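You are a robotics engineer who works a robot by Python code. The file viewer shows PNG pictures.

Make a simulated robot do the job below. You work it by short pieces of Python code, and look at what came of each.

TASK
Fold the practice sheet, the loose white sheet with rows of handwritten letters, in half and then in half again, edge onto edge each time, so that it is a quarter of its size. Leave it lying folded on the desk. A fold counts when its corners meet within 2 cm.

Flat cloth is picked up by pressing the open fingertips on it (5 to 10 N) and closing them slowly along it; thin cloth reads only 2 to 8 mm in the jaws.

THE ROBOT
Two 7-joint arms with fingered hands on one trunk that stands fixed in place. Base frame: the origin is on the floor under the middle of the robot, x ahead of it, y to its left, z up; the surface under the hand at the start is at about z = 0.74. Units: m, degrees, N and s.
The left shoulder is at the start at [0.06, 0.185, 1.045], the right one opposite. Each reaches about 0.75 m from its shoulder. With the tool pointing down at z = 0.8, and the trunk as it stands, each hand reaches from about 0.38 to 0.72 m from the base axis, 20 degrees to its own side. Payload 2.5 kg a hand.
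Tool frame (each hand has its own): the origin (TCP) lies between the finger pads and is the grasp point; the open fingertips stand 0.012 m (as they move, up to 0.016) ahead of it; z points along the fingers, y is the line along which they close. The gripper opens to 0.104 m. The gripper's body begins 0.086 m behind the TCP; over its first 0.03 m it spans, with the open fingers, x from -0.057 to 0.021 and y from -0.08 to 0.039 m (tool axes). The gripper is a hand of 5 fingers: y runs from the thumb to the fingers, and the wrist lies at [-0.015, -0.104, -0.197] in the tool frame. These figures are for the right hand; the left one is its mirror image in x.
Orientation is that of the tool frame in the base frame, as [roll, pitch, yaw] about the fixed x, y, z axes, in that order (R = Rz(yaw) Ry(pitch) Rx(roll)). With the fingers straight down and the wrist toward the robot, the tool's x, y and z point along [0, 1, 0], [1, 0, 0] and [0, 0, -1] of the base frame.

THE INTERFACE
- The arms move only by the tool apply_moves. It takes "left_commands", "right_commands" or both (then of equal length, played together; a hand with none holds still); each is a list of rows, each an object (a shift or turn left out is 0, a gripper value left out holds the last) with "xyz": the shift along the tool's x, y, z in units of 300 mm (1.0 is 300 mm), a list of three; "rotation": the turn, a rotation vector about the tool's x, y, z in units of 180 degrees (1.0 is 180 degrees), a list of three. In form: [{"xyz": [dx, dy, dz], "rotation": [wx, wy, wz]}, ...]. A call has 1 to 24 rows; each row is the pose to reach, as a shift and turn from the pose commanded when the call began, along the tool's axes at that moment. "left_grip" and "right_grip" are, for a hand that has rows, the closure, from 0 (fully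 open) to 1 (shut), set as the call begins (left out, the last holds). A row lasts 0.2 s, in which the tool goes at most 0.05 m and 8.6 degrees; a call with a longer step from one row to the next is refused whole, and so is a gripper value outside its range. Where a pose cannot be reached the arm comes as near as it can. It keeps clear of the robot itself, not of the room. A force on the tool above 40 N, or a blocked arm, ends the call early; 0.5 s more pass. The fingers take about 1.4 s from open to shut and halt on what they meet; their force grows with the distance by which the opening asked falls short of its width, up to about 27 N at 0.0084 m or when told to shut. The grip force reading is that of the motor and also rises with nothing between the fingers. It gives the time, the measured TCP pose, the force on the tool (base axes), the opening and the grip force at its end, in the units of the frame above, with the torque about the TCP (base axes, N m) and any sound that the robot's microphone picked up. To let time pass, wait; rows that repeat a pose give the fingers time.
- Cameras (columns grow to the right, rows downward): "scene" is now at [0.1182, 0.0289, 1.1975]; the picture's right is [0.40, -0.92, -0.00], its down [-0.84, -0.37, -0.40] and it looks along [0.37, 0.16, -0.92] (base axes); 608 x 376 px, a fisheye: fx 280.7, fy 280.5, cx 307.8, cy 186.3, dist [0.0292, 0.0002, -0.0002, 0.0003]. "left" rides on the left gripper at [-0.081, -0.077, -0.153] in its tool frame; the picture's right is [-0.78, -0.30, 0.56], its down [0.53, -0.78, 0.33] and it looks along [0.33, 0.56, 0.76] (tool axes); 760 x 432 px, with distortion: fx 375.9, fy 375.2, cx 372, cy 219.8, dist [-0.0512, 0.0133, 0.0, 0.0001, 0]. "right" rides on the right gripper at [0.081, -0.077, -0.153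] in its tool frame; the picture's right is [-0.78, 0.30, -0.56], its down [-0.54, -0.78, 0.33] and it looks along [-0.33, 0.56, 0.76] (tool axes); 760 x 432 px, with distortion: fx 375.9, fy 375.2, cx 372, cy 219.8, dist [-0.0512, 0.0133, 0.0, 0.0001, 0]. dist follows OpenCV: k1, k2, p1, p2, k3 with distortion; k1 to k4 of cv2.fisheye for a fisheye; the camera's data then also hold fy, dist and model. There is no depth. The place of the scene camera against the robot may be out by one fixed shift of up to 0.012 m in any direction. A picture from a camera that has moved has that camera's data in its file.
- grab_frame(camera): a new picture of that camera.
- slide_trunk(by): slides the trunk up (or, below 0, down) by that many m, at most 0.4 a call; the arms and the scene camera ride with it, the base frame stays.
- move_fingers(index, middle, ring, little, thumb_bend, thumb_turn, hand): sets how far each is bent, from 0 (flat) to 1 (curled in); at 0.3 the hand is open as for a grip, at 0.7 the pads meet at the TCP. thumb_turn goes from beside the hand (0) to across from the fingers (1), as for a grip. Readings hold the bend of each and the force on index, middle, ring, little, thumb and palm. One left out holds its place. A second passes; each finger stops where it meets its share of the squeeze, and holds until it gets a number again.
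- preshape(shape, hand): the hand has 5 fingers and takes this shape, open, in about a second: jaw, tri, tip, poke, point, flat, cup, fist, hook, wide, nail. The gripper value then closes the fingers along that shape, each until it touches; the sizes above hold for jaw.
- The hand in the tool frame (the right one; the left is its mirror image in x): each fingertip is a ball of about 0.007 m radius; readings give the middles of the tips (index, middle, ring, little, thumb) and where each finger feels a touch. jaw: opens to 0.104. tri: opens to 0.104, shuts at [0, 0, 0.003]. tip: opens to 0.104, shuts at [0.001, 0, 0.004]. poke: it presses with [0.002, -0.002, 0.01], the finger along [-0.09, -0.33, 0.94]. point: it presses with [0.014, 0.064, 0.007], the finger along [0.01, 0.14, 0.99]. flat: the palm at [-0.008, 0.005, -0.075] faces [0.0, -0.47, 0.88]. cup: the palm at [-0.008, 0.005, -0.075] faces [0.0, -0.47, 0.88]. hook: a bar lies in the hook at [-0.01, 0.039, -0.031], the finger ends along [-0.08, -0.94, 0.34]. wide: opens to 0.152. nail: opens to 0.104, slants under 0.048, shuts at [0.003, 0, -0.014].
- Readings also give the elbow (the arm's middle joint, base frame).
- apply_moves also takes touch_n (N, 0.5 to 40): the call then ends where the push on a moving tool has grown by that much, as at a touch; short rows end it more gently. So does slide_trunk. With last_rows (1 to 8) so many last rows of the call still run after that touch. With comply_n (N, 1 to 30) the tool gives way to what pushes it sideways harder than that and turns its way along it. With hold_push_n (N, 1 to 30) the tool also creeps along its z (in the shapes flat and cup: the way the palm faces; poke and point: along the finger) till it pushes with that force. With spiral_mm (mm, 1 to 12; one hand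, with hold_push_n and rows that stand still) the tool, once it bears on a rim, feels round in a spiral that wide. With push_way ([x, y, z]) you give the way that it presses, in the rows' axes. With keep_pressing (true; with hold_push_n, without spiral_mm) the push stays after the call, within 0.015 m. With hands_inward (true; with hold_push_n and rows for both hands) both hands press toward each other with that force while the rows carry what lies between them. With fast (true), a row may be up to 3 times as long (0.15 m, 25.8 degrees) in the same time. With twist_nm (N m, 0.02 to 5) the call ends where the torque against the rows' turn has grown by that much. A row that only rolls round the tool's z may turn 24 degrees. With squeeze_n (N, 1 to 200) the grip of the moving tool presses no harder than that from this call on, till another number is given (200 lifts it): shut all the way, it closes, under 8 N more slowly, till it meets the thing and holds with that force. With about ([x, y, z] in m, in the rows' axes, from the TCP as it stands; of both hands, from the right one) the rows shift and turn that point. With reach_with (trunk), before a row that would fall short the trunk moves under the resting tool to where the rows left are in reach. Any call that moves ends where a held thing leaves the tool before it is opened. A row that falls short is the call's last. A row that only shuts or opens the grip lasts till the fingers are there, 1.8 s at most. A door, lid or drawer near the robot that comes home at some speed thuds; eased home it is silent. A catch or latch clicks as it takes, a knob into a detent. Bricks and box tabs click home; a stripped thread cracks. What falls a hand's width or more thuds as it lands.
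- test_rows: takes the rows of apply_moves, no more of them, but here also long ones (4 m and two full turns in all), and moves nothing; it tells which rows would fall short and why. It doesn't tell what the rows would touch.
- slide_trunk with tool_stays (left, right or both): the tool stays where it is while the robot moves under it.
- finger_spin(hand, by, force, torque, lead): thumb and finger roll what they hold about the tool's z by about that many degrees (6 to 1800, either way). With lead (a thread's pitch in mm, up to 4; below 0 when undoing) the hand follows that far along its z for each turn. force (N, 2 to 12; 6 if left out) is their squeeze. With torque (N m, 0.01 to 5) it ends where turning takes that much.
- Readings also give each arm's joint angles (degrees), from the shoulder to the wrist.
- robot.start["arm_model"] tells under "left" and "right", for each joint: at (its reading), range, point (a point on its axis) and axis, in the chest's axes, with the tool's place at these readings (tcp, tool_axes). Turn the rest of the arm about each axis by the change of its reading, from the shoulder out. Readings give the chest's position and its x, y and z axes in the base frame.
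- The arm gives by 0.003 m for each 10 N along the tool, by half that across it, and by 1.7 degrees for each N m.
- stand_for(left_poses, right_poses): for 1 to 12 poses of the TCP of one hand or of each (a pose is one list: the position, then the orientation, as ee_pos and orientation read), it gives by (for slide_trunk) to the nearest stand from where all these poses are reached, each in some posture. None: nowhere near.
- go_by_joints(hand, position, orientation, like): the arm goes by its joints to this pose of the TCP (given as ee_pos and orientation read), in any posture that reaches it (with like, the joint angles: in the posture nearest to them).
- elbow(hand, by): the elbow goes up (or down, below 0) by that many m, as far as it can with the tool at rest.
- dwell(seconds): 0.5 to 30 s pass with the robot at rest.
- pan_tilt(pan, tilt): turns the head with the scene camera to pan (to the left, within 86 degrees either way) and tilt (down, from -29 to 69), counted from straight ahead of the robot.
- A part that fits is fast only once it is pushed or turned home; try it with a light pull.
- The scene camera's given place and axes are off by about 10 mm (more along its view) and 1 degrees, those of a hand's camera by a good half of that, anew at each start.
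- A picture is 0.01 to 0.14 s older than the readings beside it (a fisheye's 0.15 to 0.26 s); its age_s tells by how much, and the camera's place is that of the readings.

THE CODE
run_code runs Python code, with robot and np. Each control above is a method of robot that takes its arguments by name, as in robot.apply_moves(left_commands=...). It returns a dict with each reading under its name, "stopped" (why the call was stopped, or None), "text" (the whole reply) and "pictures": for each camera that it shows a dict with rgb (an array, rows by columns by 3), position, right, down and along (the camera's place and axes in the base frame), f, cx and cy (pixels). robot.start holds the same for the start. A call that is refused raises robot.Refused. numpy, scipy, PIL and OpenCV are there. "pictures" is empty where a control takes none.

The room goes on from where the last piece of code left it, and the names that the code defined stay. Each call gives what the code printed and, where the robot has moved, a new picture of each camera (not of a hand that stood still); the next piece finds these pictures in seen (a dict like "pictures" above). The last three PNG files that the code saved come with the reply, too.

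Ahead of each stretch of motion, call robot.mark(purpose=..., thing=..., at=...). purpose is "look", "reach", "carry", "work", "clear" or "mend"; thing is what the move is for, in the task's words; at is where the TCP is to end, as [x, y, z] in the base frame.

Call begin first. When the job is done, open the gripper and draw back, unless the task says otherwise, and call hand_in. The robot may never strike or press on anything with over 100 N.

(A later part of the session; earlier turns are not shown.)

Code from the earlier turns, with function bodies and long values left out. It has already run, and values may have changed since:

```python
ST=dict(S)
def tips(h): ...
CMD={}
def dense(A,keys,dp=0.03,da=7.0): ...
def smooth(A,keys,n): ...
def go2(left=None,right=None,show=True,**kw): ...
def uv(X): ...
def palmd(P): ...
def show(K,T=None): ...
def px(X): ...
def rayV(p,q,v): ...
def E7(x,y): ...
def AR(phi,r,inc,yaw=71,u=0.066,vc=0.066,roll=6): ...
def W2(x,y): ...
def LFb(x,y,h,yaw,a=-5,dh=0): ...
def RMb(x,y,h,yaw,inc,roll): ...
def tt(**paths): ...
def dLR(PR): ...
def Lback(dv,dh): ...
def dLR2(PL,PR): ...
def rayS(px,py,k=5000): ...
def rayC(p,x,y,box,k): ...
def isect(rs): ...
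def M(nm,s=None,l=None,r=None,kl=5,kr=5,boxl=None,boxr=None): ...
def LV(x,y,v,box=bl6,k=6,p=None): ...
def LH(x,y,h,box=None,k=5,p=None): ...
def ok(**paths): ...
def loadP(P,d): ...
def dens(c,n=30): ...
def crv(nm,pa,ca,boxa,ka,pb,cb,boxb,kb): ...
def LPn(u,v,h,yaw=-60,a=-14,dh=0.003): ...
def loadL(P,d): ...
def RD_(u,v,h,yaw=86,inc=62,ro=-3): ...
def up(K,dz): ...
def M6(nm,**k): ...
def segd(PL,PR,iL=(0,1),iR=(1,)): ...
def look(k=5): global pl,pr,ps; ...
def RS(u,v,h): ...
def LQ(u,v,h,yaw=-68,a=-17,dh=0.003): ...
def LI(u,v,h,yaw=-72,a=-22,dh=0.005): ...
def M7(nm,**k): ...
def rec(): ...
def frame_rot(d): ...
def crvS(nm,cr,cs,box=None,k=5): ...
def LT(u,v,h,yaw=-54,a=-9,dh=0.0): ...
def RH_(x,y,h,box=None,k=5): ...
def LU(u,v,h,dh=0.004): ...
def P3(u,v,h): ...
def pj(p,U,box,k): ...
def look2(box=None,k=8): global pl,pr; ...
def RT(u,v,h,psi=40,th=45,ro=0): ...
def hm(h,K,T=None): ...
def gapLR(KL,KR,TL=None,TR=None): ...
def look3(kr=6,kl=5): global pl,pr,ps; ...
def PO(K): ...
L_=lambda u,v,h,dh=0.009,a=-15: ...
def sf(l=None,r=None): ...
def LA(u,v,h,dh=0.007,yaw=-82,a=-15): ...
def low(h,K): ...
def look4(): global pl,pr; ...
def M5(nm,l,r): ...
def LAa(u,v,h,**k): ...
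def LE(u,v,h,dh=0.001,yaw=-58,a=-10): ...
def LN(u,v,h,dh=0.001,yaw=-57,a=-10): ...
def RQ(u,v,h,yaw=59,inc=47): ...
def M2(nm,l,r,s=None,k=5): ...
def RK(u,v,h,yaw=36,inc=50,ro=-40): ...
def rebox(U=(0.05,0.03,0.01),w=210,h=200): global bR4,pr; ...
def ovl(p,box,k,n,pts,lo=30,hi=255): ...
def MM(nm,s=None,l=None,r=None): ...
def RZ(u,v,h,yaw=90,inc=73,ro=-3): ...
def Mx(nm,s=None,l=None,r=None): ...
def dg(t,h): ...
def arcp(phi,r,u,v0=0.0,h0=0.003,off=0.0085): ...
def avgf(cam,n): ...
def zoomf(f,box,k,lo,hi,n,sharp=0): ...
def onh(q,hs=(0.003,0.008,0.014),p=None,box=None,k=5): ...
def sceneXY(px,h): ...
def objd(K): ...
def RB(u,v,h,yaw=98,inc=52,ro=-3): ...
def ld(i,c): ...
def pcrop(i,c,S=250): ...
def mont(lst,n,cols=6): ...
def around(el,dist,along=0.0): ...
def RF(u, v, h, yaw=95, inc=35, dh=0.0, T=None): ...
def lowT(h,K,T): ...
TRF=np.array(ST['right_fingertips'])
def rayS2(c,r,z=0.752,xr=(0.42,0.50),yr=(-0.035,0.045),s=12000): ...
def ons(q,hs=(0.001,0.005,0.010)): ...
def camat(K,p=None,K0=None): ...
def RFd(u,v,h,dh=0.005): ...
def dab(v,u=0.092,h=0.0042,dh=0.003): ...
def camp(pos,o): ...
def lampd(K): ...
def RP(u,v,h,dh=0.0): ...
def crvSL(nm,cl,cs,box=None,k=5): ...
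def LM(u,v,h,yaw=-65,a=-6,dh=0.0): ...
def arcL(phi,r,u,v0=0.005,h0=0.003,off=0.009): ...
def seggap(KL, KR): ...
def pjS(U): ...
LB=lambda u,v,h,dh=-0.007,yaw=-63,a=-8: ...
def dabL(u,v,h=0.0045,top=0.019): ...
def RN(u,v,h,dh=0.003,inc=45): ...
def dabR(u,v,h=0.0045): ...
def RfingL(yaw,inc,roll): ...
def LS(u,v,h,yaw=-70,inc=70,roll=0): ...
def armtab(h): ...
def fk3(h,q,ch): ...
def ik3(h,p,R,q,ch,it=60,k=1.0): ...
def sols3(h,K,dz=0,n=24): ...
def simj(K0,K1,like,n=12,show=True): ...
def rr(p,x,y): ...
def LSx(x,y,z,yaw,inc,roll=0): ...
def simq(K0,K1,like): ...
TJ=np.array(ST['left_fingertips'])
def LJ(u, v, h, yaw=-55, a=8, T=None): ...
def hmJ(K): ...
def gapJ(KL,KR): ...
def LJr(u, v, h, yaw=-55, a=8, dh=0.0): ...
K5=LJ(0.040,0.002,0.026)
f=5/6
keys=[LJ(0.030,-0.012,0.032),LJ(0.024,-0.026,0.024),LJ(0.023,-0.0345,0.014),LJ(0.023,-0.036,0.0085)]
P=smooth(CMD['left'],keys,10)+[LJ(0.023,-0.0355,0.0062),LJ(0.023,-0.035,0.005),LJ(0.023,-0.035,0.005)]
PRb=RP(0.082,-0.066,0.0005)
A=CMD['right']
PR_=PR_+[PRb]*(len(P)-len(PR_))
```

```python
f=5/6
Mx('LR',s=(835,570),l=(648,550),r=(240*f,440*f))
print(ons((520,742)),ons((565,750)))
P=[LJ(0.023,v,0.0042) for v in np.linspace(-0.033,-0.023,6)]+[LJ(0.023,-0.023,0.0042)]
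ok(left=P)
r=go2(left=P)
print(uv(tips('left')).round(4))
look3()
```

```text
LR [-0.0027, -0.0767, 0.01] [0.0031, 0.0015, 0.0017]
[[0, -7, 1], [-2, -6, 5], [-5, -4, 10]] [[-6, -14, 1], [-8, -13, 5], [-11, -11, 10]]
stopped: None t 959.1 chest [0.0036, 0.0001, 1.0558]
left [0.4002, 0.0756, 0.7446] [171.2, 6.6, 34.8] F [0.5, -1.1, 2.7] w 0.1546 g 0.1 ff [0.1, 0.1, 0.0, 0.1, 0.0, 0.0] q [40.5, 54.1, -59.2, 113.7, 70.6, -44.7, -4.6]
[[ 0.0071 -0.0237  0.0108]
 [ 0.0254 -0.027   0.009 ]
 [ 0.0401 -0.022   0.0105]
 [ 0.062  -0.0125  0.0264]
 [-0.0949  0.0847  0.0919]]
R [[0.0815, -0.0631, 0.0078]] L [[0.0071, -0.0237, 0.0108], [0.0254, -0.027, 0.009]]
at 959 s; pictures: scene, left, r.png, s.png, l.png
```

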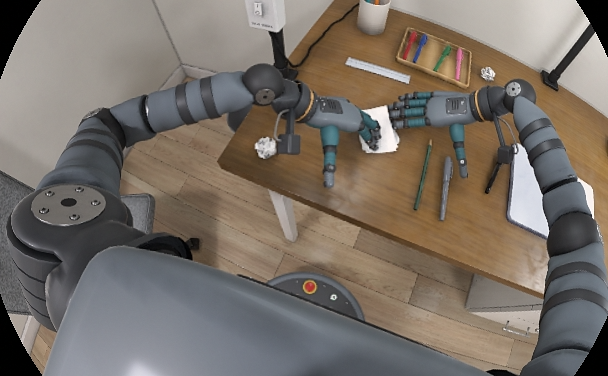

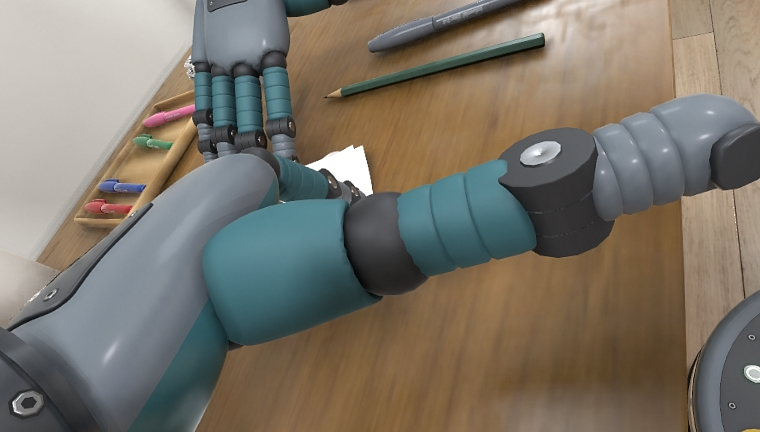

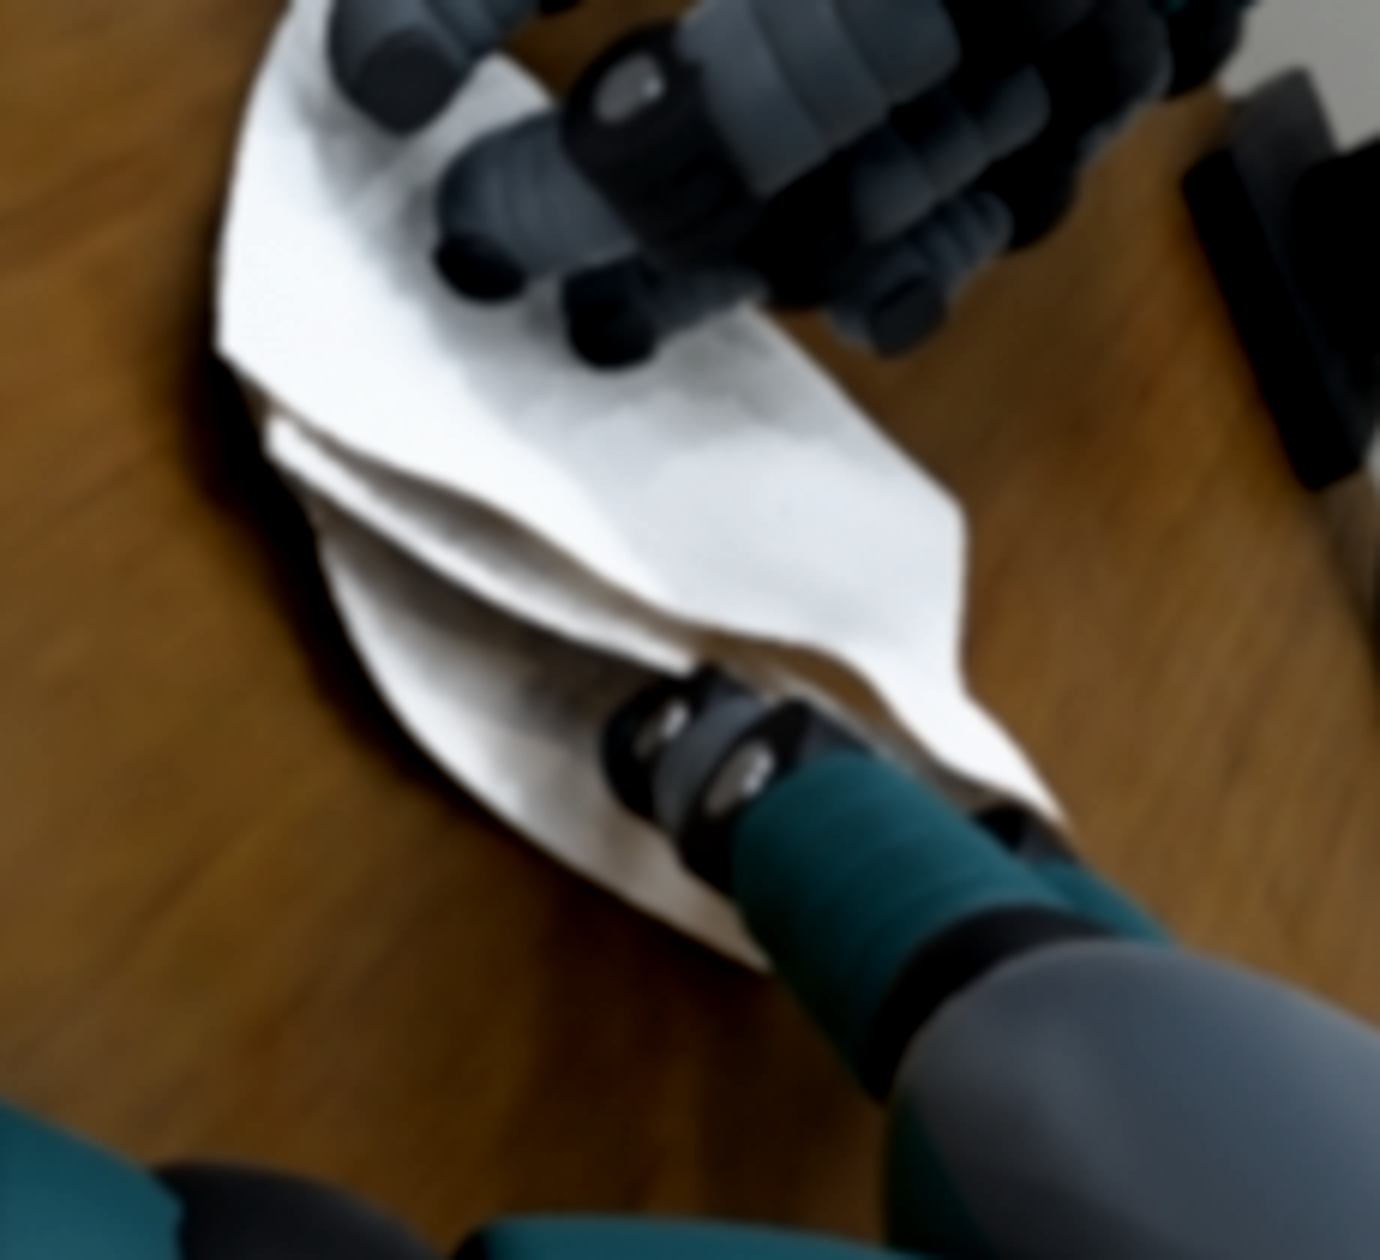

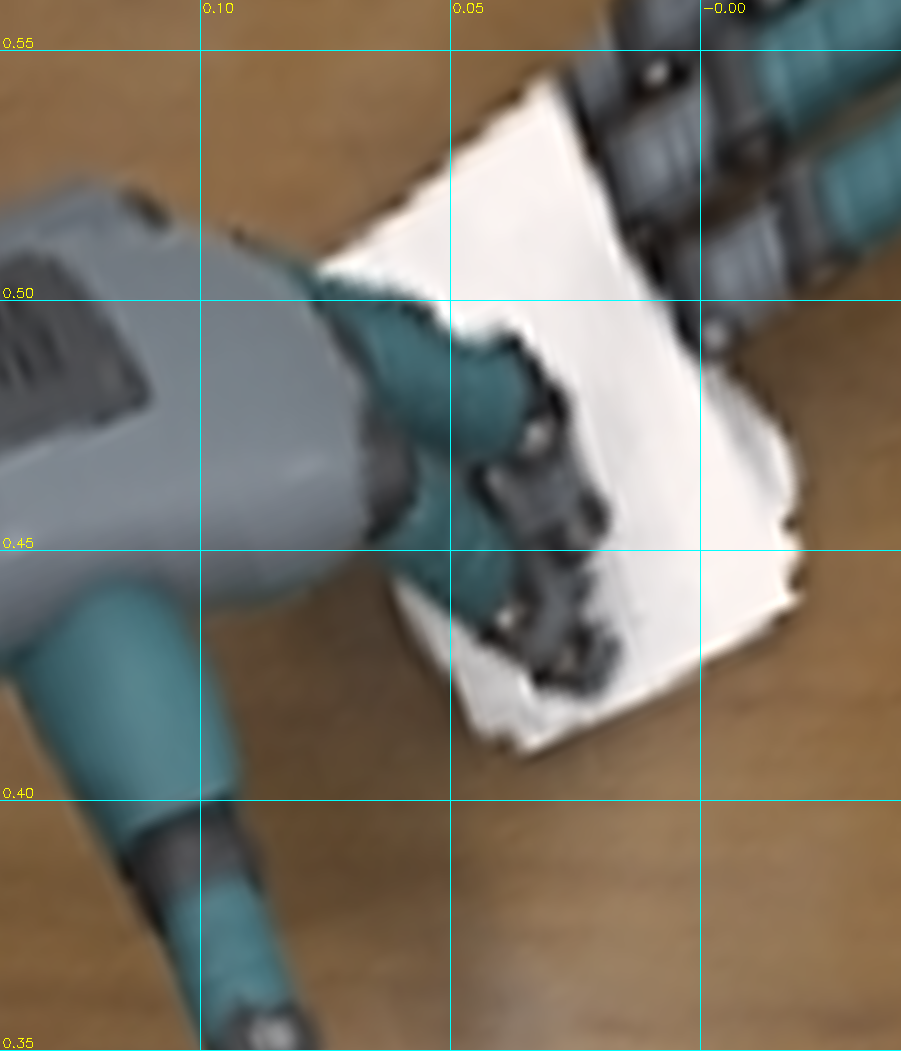

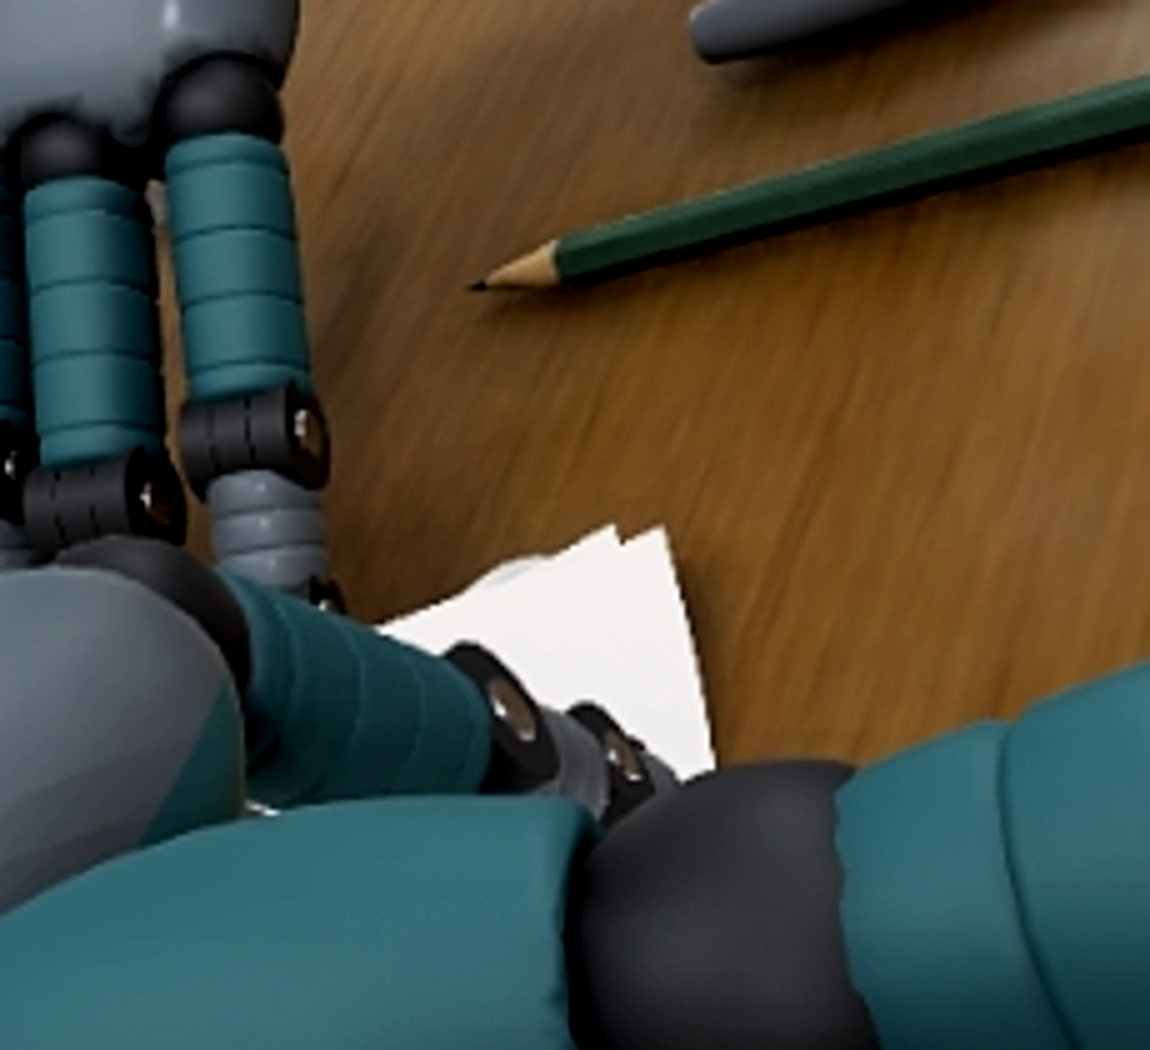

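```python
for yaw in (93,85,100,107):
    K=RF(0.037,-0.061,0.003,yaw,40); print(yaw); show(K,TRF); print(gapJ(CMD['left'],K),objd(K), tt(right=dense(CMD['right'],[K],dp=0.03,da=6))[:150])
f=5/6
Mx('LR',s=(800,600),l=(665,525),r=(218*f,348*f))
Mx('UR',s=(802,545),l=(613,525),r=(268*f,455*f))
print(onh((320*f,540*f)),onh((400*f,720*f)),onh((550*f,860*f)),onh((765*f,975*f)))
```

```text
93
[[0.0121, -0.0649, 0.003], [0.037, -0.061, 0.003], [0.0538, -0.0751, 0.0124], [0.0644, -0.0984, 0.0321], [-0.1288, -0.17, 0.0494]]
0.0216 {'eraser': 0.113, 'ball2': 0.249, 'tray1': 0.177, 'tray2': 0.153, 'tray3': 0.151} every row is in reach
85
[[0.0118, -0.0614, 0.003], [0.037, -0.061, 0.003], [0.0517, -0.0773, 0.0124], [0.0589, -0.1018, 0.0321], [-0.1423, -0.1458, 0.0494]]
0.0216 {'eraser': 0.118, 'ball2': 0.265, 'tray1': 0.182, 'tray2': 0.159, 'tray3': 0.161} every row is in reach
100
[[0.0127, -0.0679, 0.003], [0.037, -0.061, 0.003], [0.0554, -0.0729, 0.0124], [0.0687, -0.0948, 0.0321], [-0.1143, -0.1894, 0.0494]]
0.0216 {'eraser': 0.104, 'ball2': 0.231, 'tray1': 0.174, 'tray2': 0.145, 'tray3': 0.141} every row is in reach
107
[[0.0137, -0.0708, 0.003], [0.037, -0.061, 0.003], [0.0567, -0.0706, 0.0124], [0.0726, -0.0906, 0.0321], [-0.0975, -0.2068, 0.0494]]
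0.0216 {'eraser': 0.094, 'ball2': 0.214, 'tray1': 0.171, 'tray2': 0.136, 'tray3': 0.13} every row is in reach
LR [-0.0045, -0.0688, 0.0087] [0.0028, 0.0023, 0.0008]
UR [0.0032, -0.0741, 0.009] [0.0019, 0.002, 0.0008]
[[15, -72, 3], [10, -78, 8], [5, -85, 14]] [[27, -82, 3], [22, -88, 8], [17, -94, 14]] [[49, -84, 3], [43, -89, 8], [36, -96, 14]] [[84, -76, 3], [77, -82, 8], [68, -89, 14]]
at 959 s; pictures: scene
```

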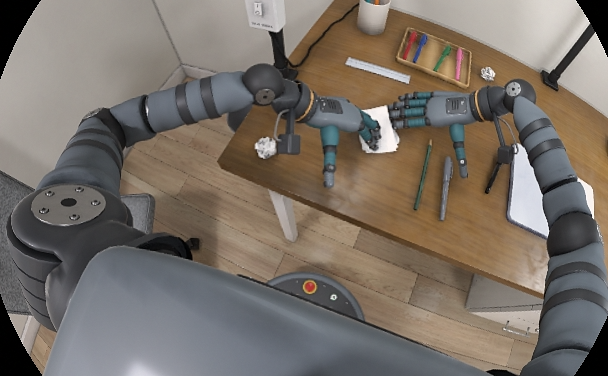

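```python
PRb=RF(0.038,-0.0615,0.001,86,40)
keys=[RF(0.081,-0.065,0.0085,93,40),RF(0.070,-0.063,0.0105,91,40),RF(0.052,-0.062,0.0105,88,40),RF(0.039,-0.0615,0.0095,86,40)]
P=[RP(0.082,-0.065,0.005)]+smooth(RP(0.082,-0.065,0.005),keys,11)+[RF(0.038,-0.0615,0.006,86,40),RF(0.038,-0.0615,0.003,86,40),PRb,PRb]
print(min(gapJ(CMD['left'],K) for K in P)); ok(right=P)
robot.mark(purpose='reach',thing='practice sheet',at=PRb[0].tolist())
r=go2(right=P)
print(uv(tips('right')).round(4))
rebox((0.035,-0.04,0.01),230,210); look3()
```

```text
0.0219
stopped: None t 962.4 chest [0.0032, -0.0002, 1.0559]
right [0.4821, -0.0994, 0.7281] [-177.8, 14.1, -172.1] F [0.8, -2.7, 4.3] w 0.1677 g 0.1 ff [0.3, 0.1, 0.0, 0.0, 0.0, 0.0] q [55.6, 39.7, -63.7, 83.7, -89.6, 62.2, 108.9]
[[ 0.0126 -0.0617  0.0073]
 [ 0.0378 -0.0599  0.0074]
 [ 0.0536 -0.0775  0.0151]
 [ 0.0611 -0.1021  0.0347]
 [-0.1394 -0.1504  0.0495]]
(337, 10, 567, 220)
R [[0.0378, -0.0599, 0.0074]] L [[0.0075, -0.0221, 0.0115], [0.0255, -0.0253, 0.0094]]
at 962 s; pictures: scene, right, r.png, s.png, l.png
```

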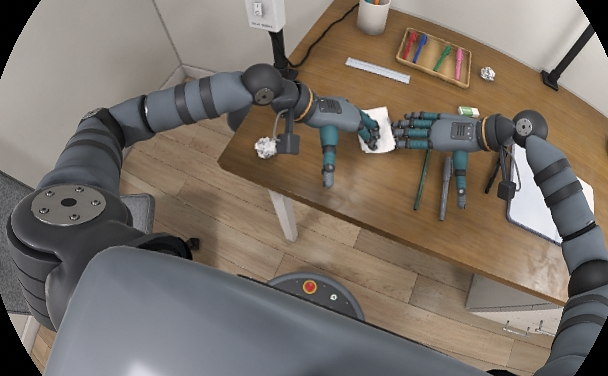

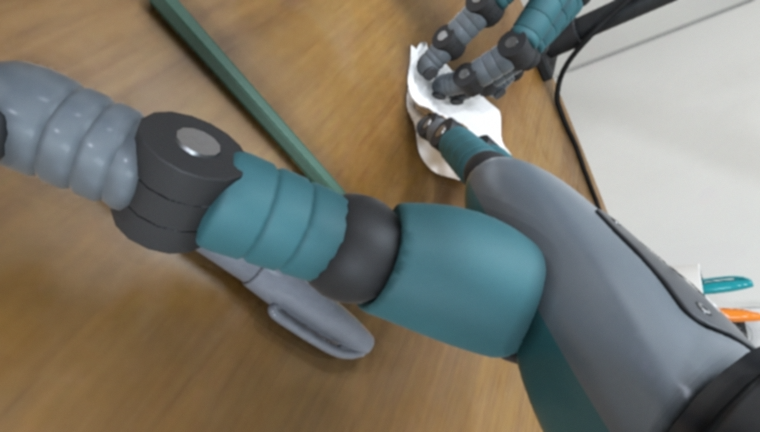

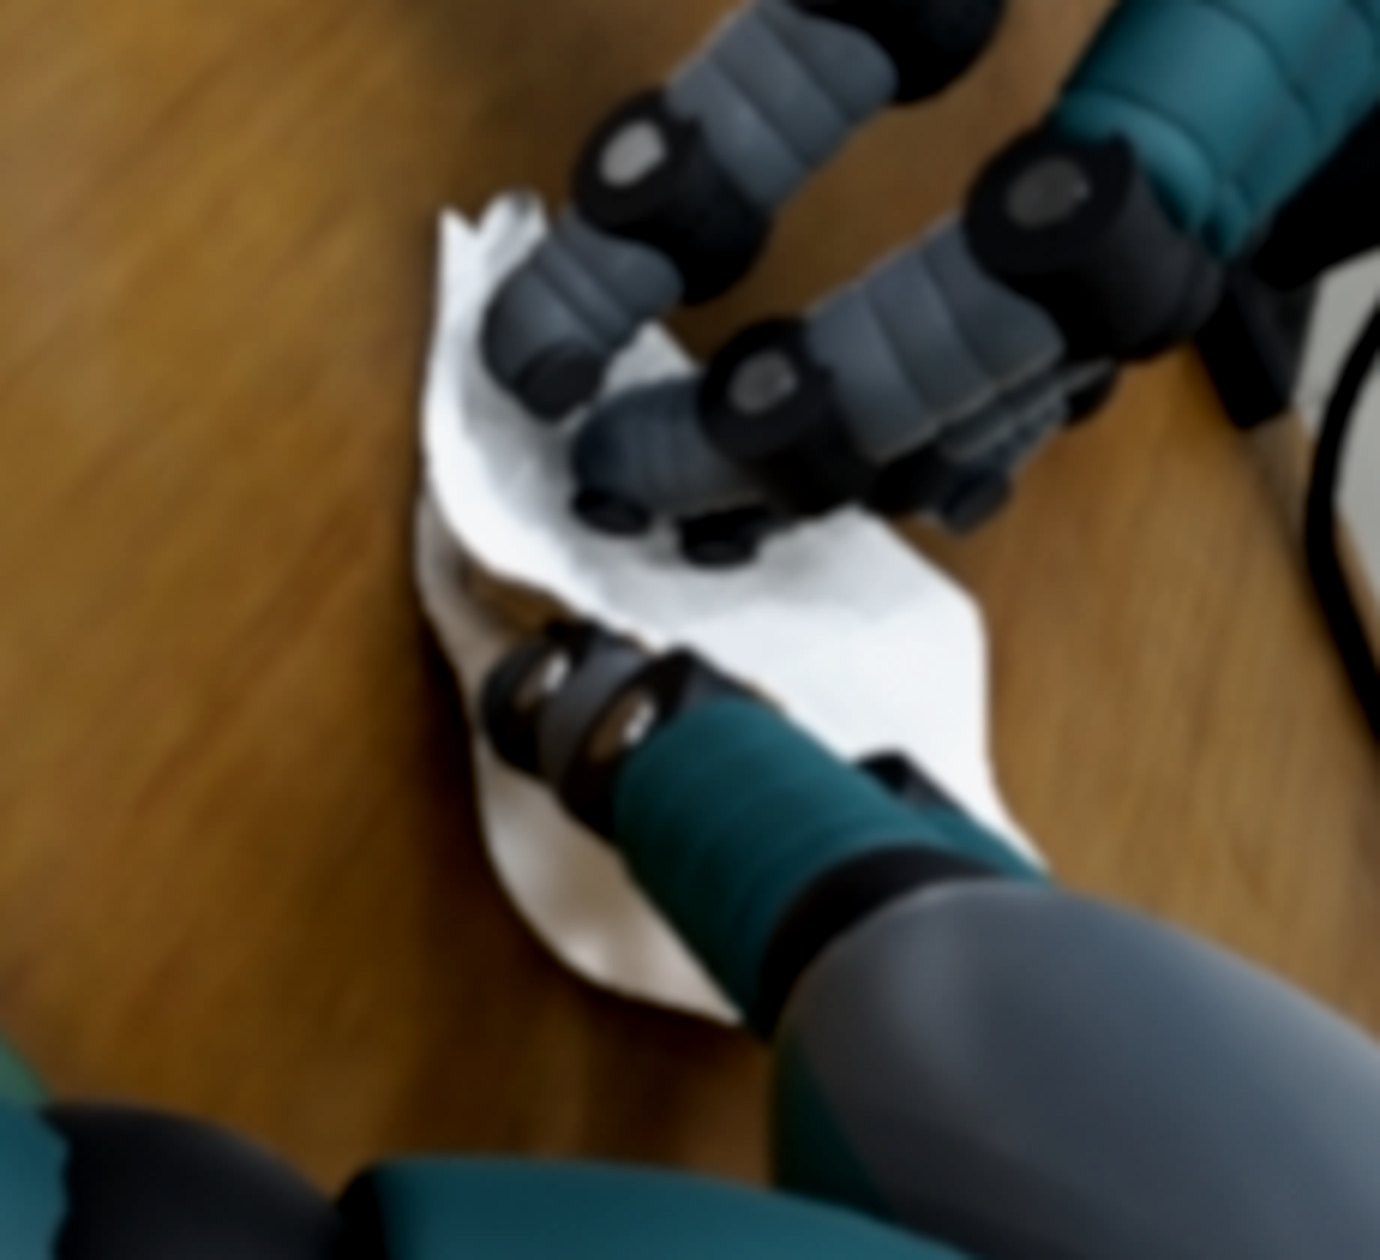

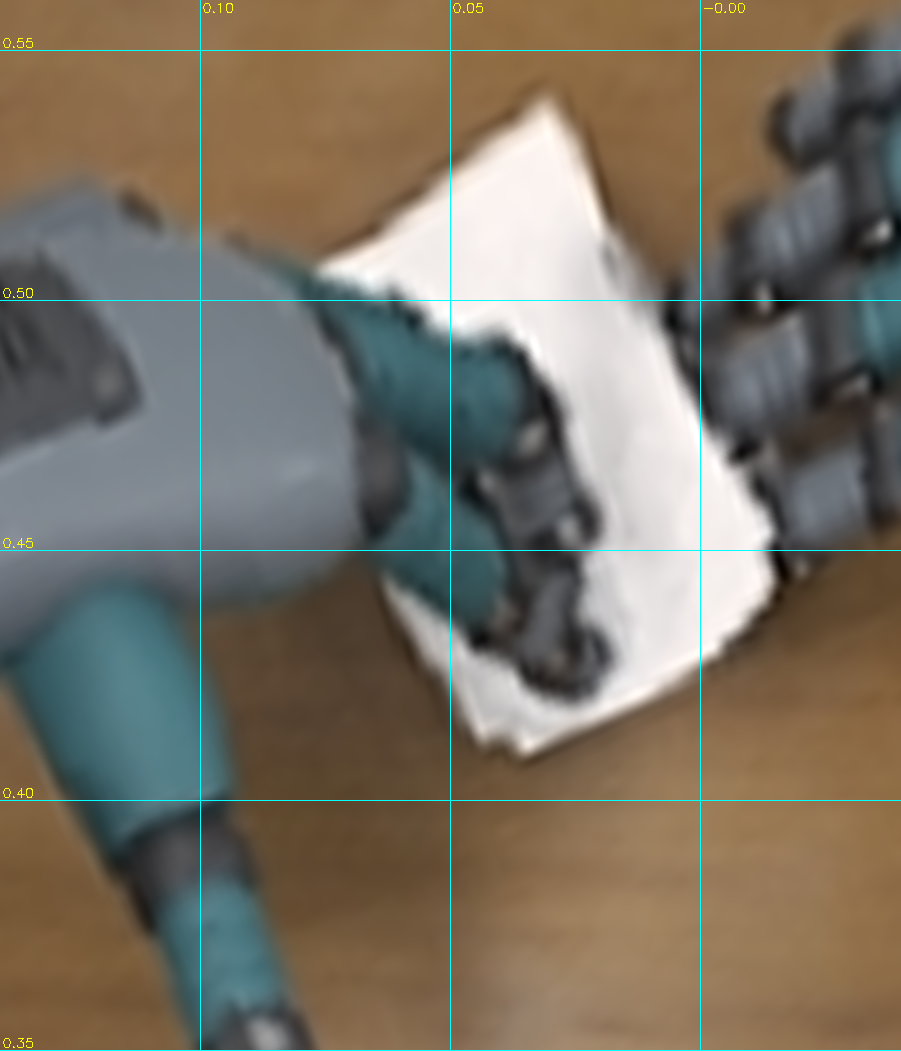

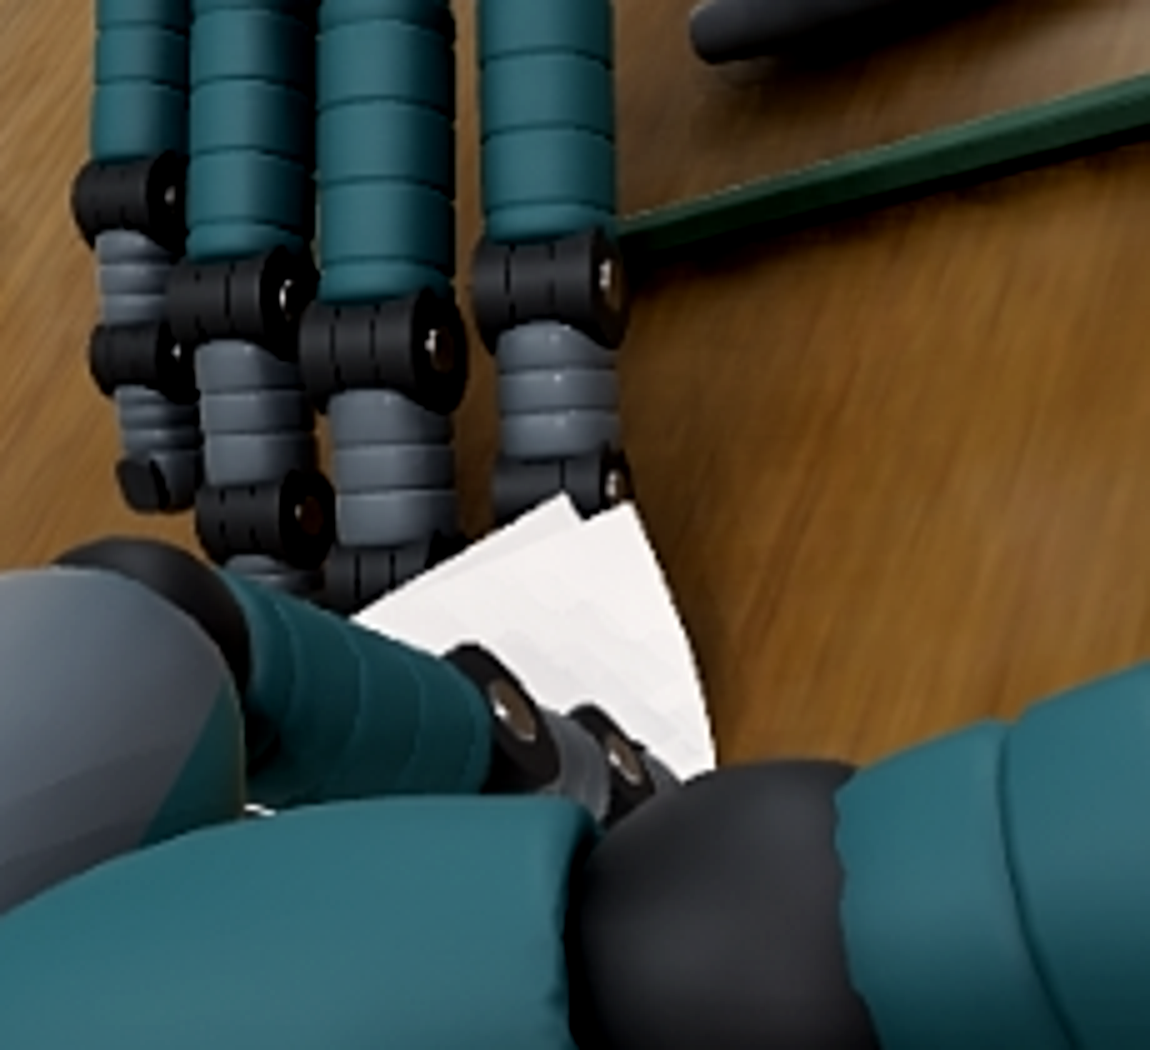

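```python
P=[LJ(0.023,v,0.003) for v in np.linspace(-0.022,-0.011,7)]+[LJ(0.023,-0.011,0.003)]
ok(left=P); print(np.min(palmd(P[-1])))
robot.mark(purpose='work',thing='practice sheet',at=P[-1][0].tolist())
r=go2(left=P)
print(uv(tips('left')).round(4),uv(tips('right')).round(4),ST['right_wrist_force'])
look3()
```

```text
0.079
stopped: None t 964.2 chest [0.0034, -0.0001, 1.0558]
left [0.3946, 0.0836, 0.7411] [171.2, 6.6, 34.7] F [0.7, -2.2, 3.9] w 0.1548 g 0.0 ff [0.0, 0.0, 0.0, 0.0, 0.1, 0.1] q [39.3, 56.4, -58.9, 114.9, 71.9, -43.3, -6.1]
[[ 0.0061 -0.0135  0.0078]
 [ 0.0235 -0.019   0.0073]
 [ 0.0391 -0.0124  0.007 ]
 [ 0.061  -0.0029  0.0229]
 [-0.0958  0.0946  0.0884]] [[ 0.0132 -0.0595  0.0066]
 [ 0.038  -0.0579  0.0065]
 [ 0.0531 -0.0768  0.0137]
 [ 0.0607 -0.1014  0.0332]
 [-0.1398 -0.1497  0.0483]] [-1.3, 0.6, 4.1]
R [[0.038, -0.0579, 0.0065]] L [[0.0061, -0.0135, 0.0078], [0.0235, -0.019, 0.0073]]
at 964 s; pictures: scene, left, r.png, s.png, l.png
```

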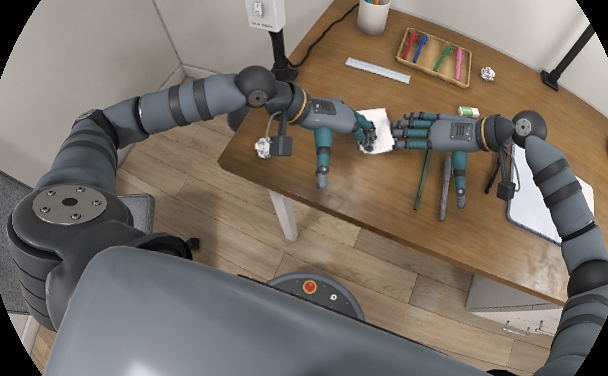

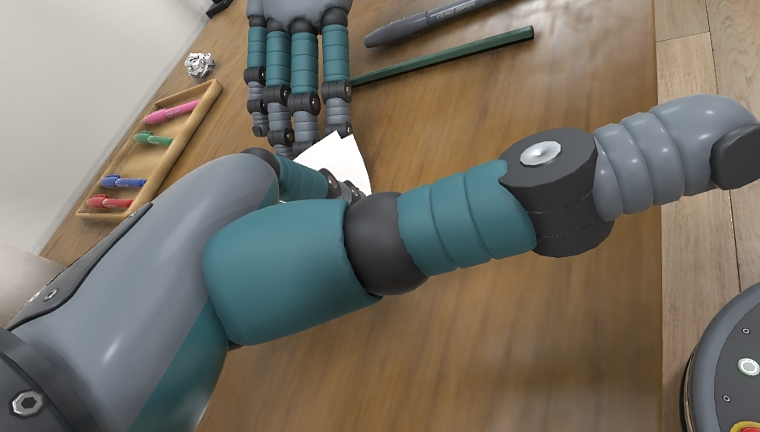

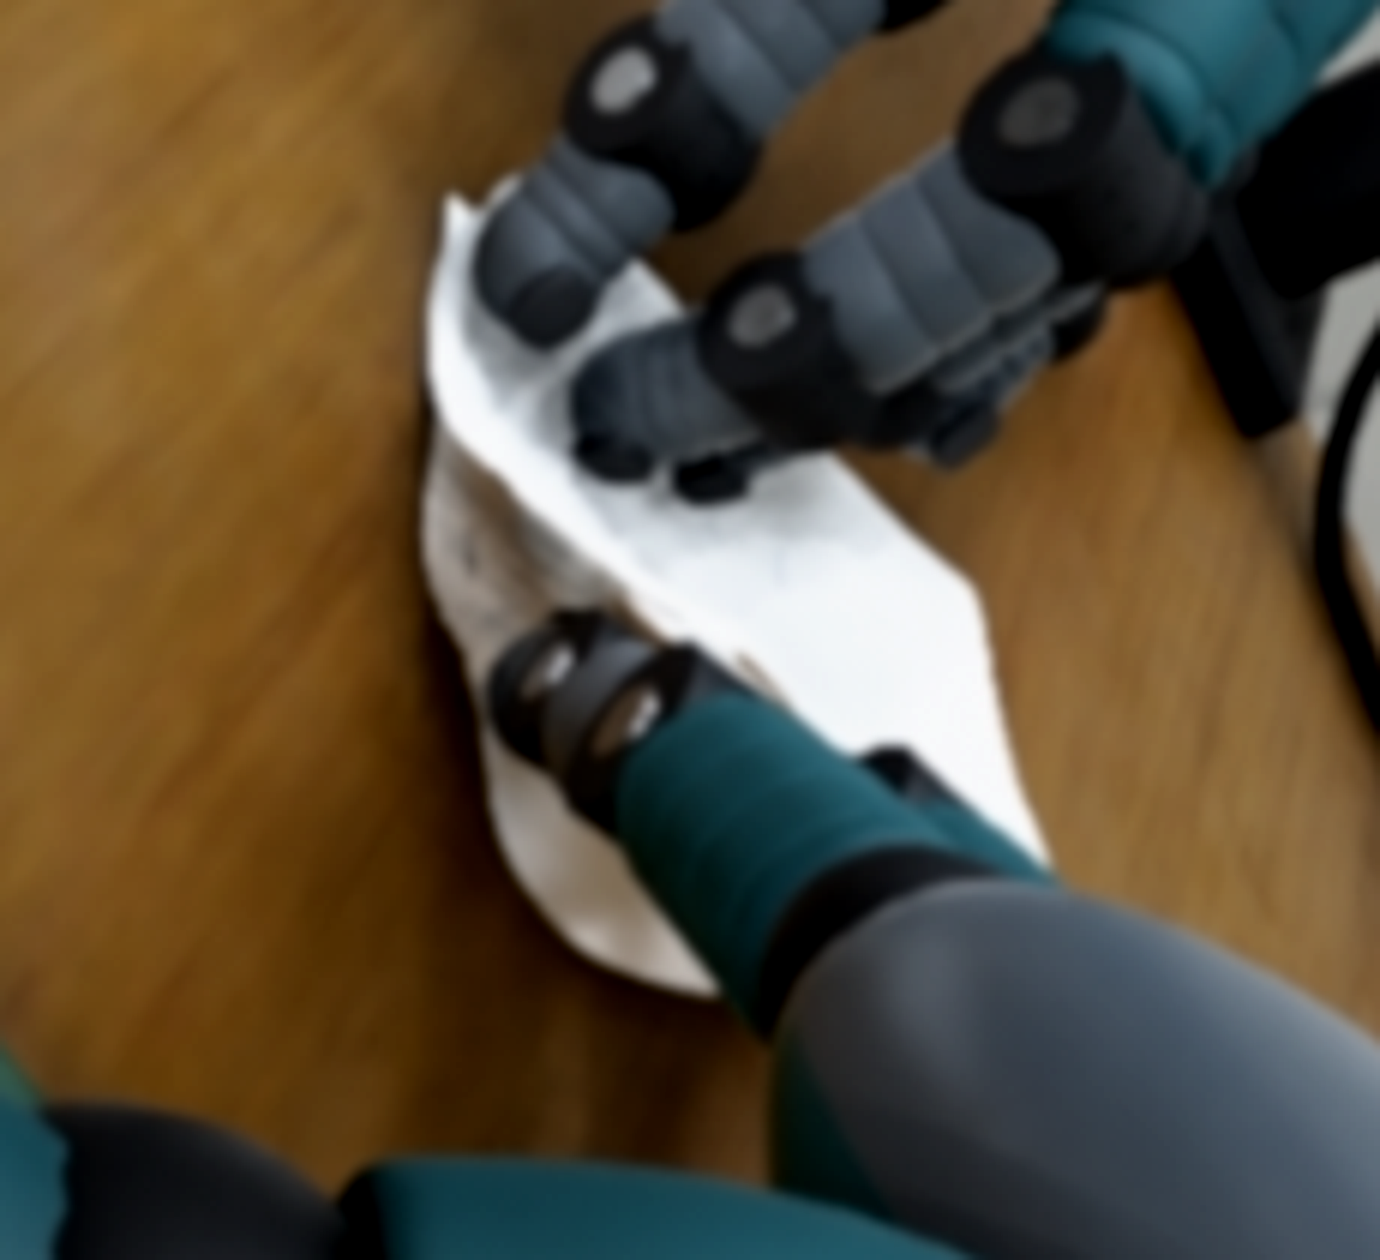

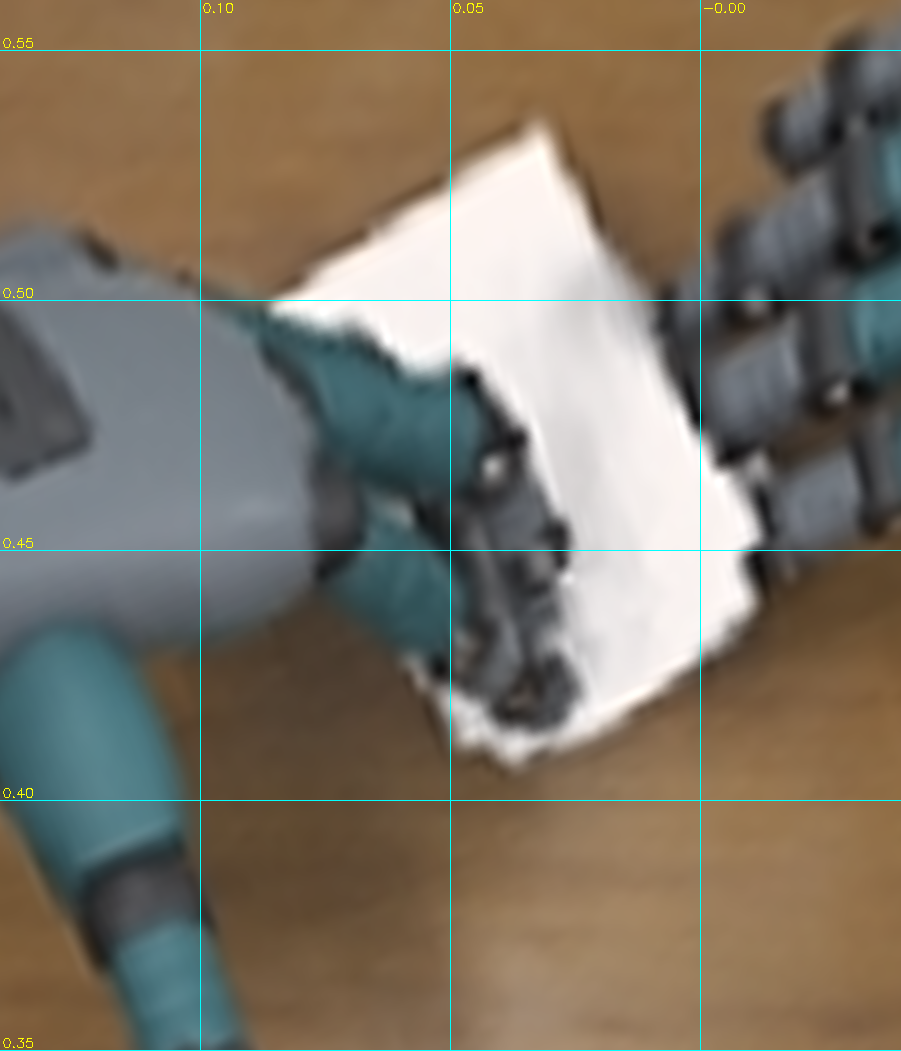

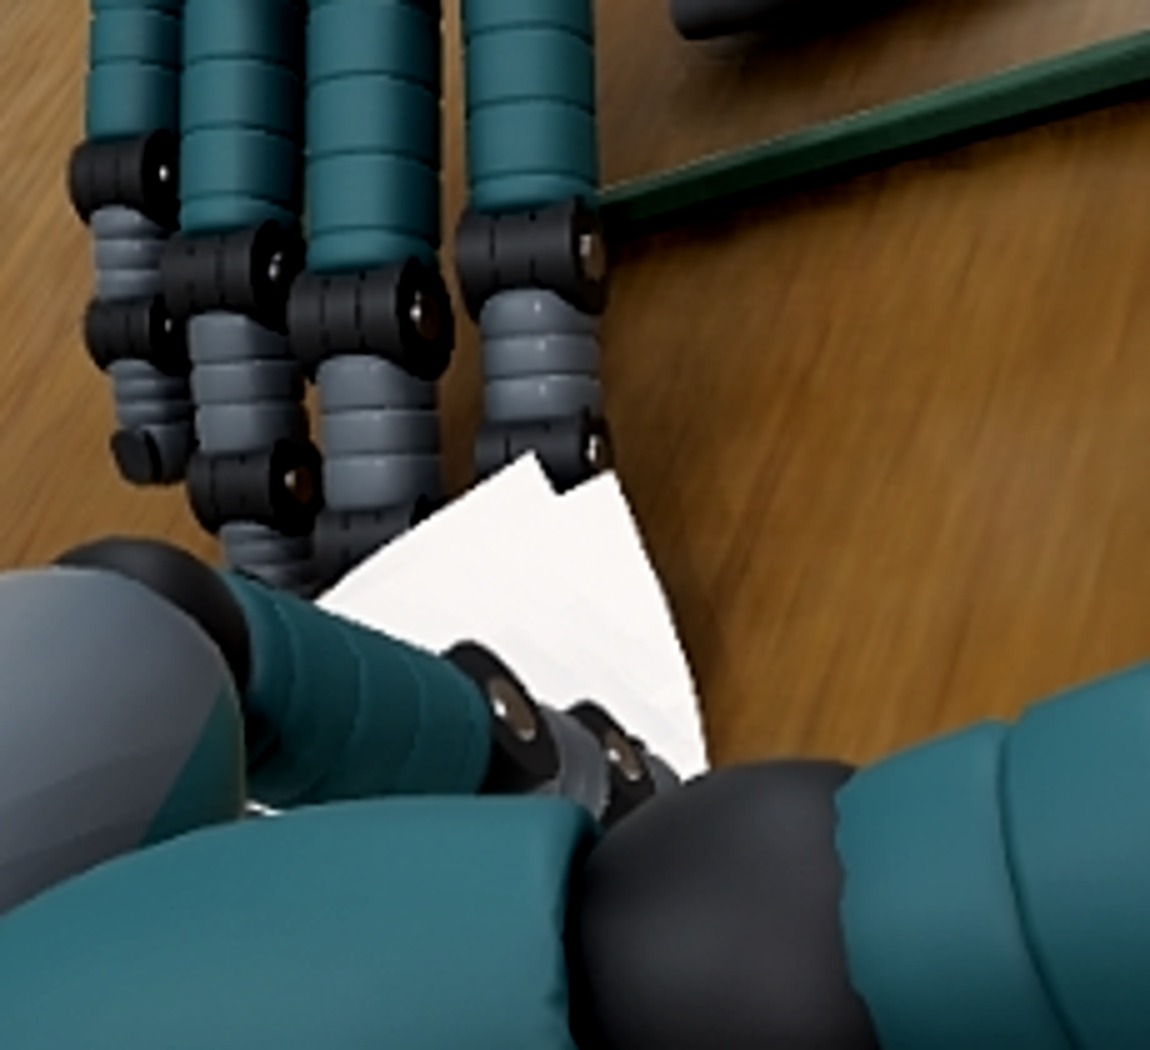

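```python
Mx('LR',s=(757,602),l=(612,470)); Mx('UR',s=(765,530),l=(533,452))
print(ons((455,748)),ons((515,765)))
P=[LJ(0.023,v,0.003) for v in np.linspace(-0.010,-0.004,5)]+[LJ(0.023,-0.004,0.003)]
ok(left=P); print(np.min(palmd(P[-1])))
r=go2(left=P)
print(uv(tips('left')).round(4),uv(tips('right')).round(4),ST['right_wrist_force'])
look3()
```

```text
LR [-0.008, -0.0539, 0.0229] [0.0029, 0.0029]
UR [0.0006, -0.0601, 0.027] [0.0027, 0.0027]
[[5, 5, 1], [3, 6, 5], [0, 8, 10]] [[-4, -4, 1], [-6, -2, 5], [-9, -1, 10]]
0.074
stopped: None t 965.4 chest [0.0032, -0.0, 1.0558]
left [0.39, 0.0882, 0.7411] [171.2, 6.6, 34.7] F [1.9, -3.4, 3.8] w 0.1548 g 0.0 ff [0.0, 0.0, 0.1, 0.1, 0.1, 0.1] q [38.6, 58.1, -58.7, 115.6, 73.1, -42.4, -7.2]
[[ 0.0044 -0.0072  0.0078]
 [ 0.0217 -0.0128  0.0073]
 [ 0.0382 -0.0071  0.0074]
 [ 0.0592  0.0034  0.0229]
 [-0.0975  0.1009  0.0884]] [[ 0.0129 -0.0591  0.0066]
 [ 0.0377 -0.0574  0.0065]
 [ 0.0529 -0.0762  0.0137]
 [ 0.0605 -0.1008  0.0333]
 [-0.1398 -0.1498  0.0481]] [-0.6, 0.9, 2.9]
R [[0.0377, -0.0574, 0.0065]] L [[0.0044, -0.0072, 0.0078], [0.0217, -0.0128, 0.0073]]
at 965 s; pictures: scene, left, r.png, s.png, l.png
```

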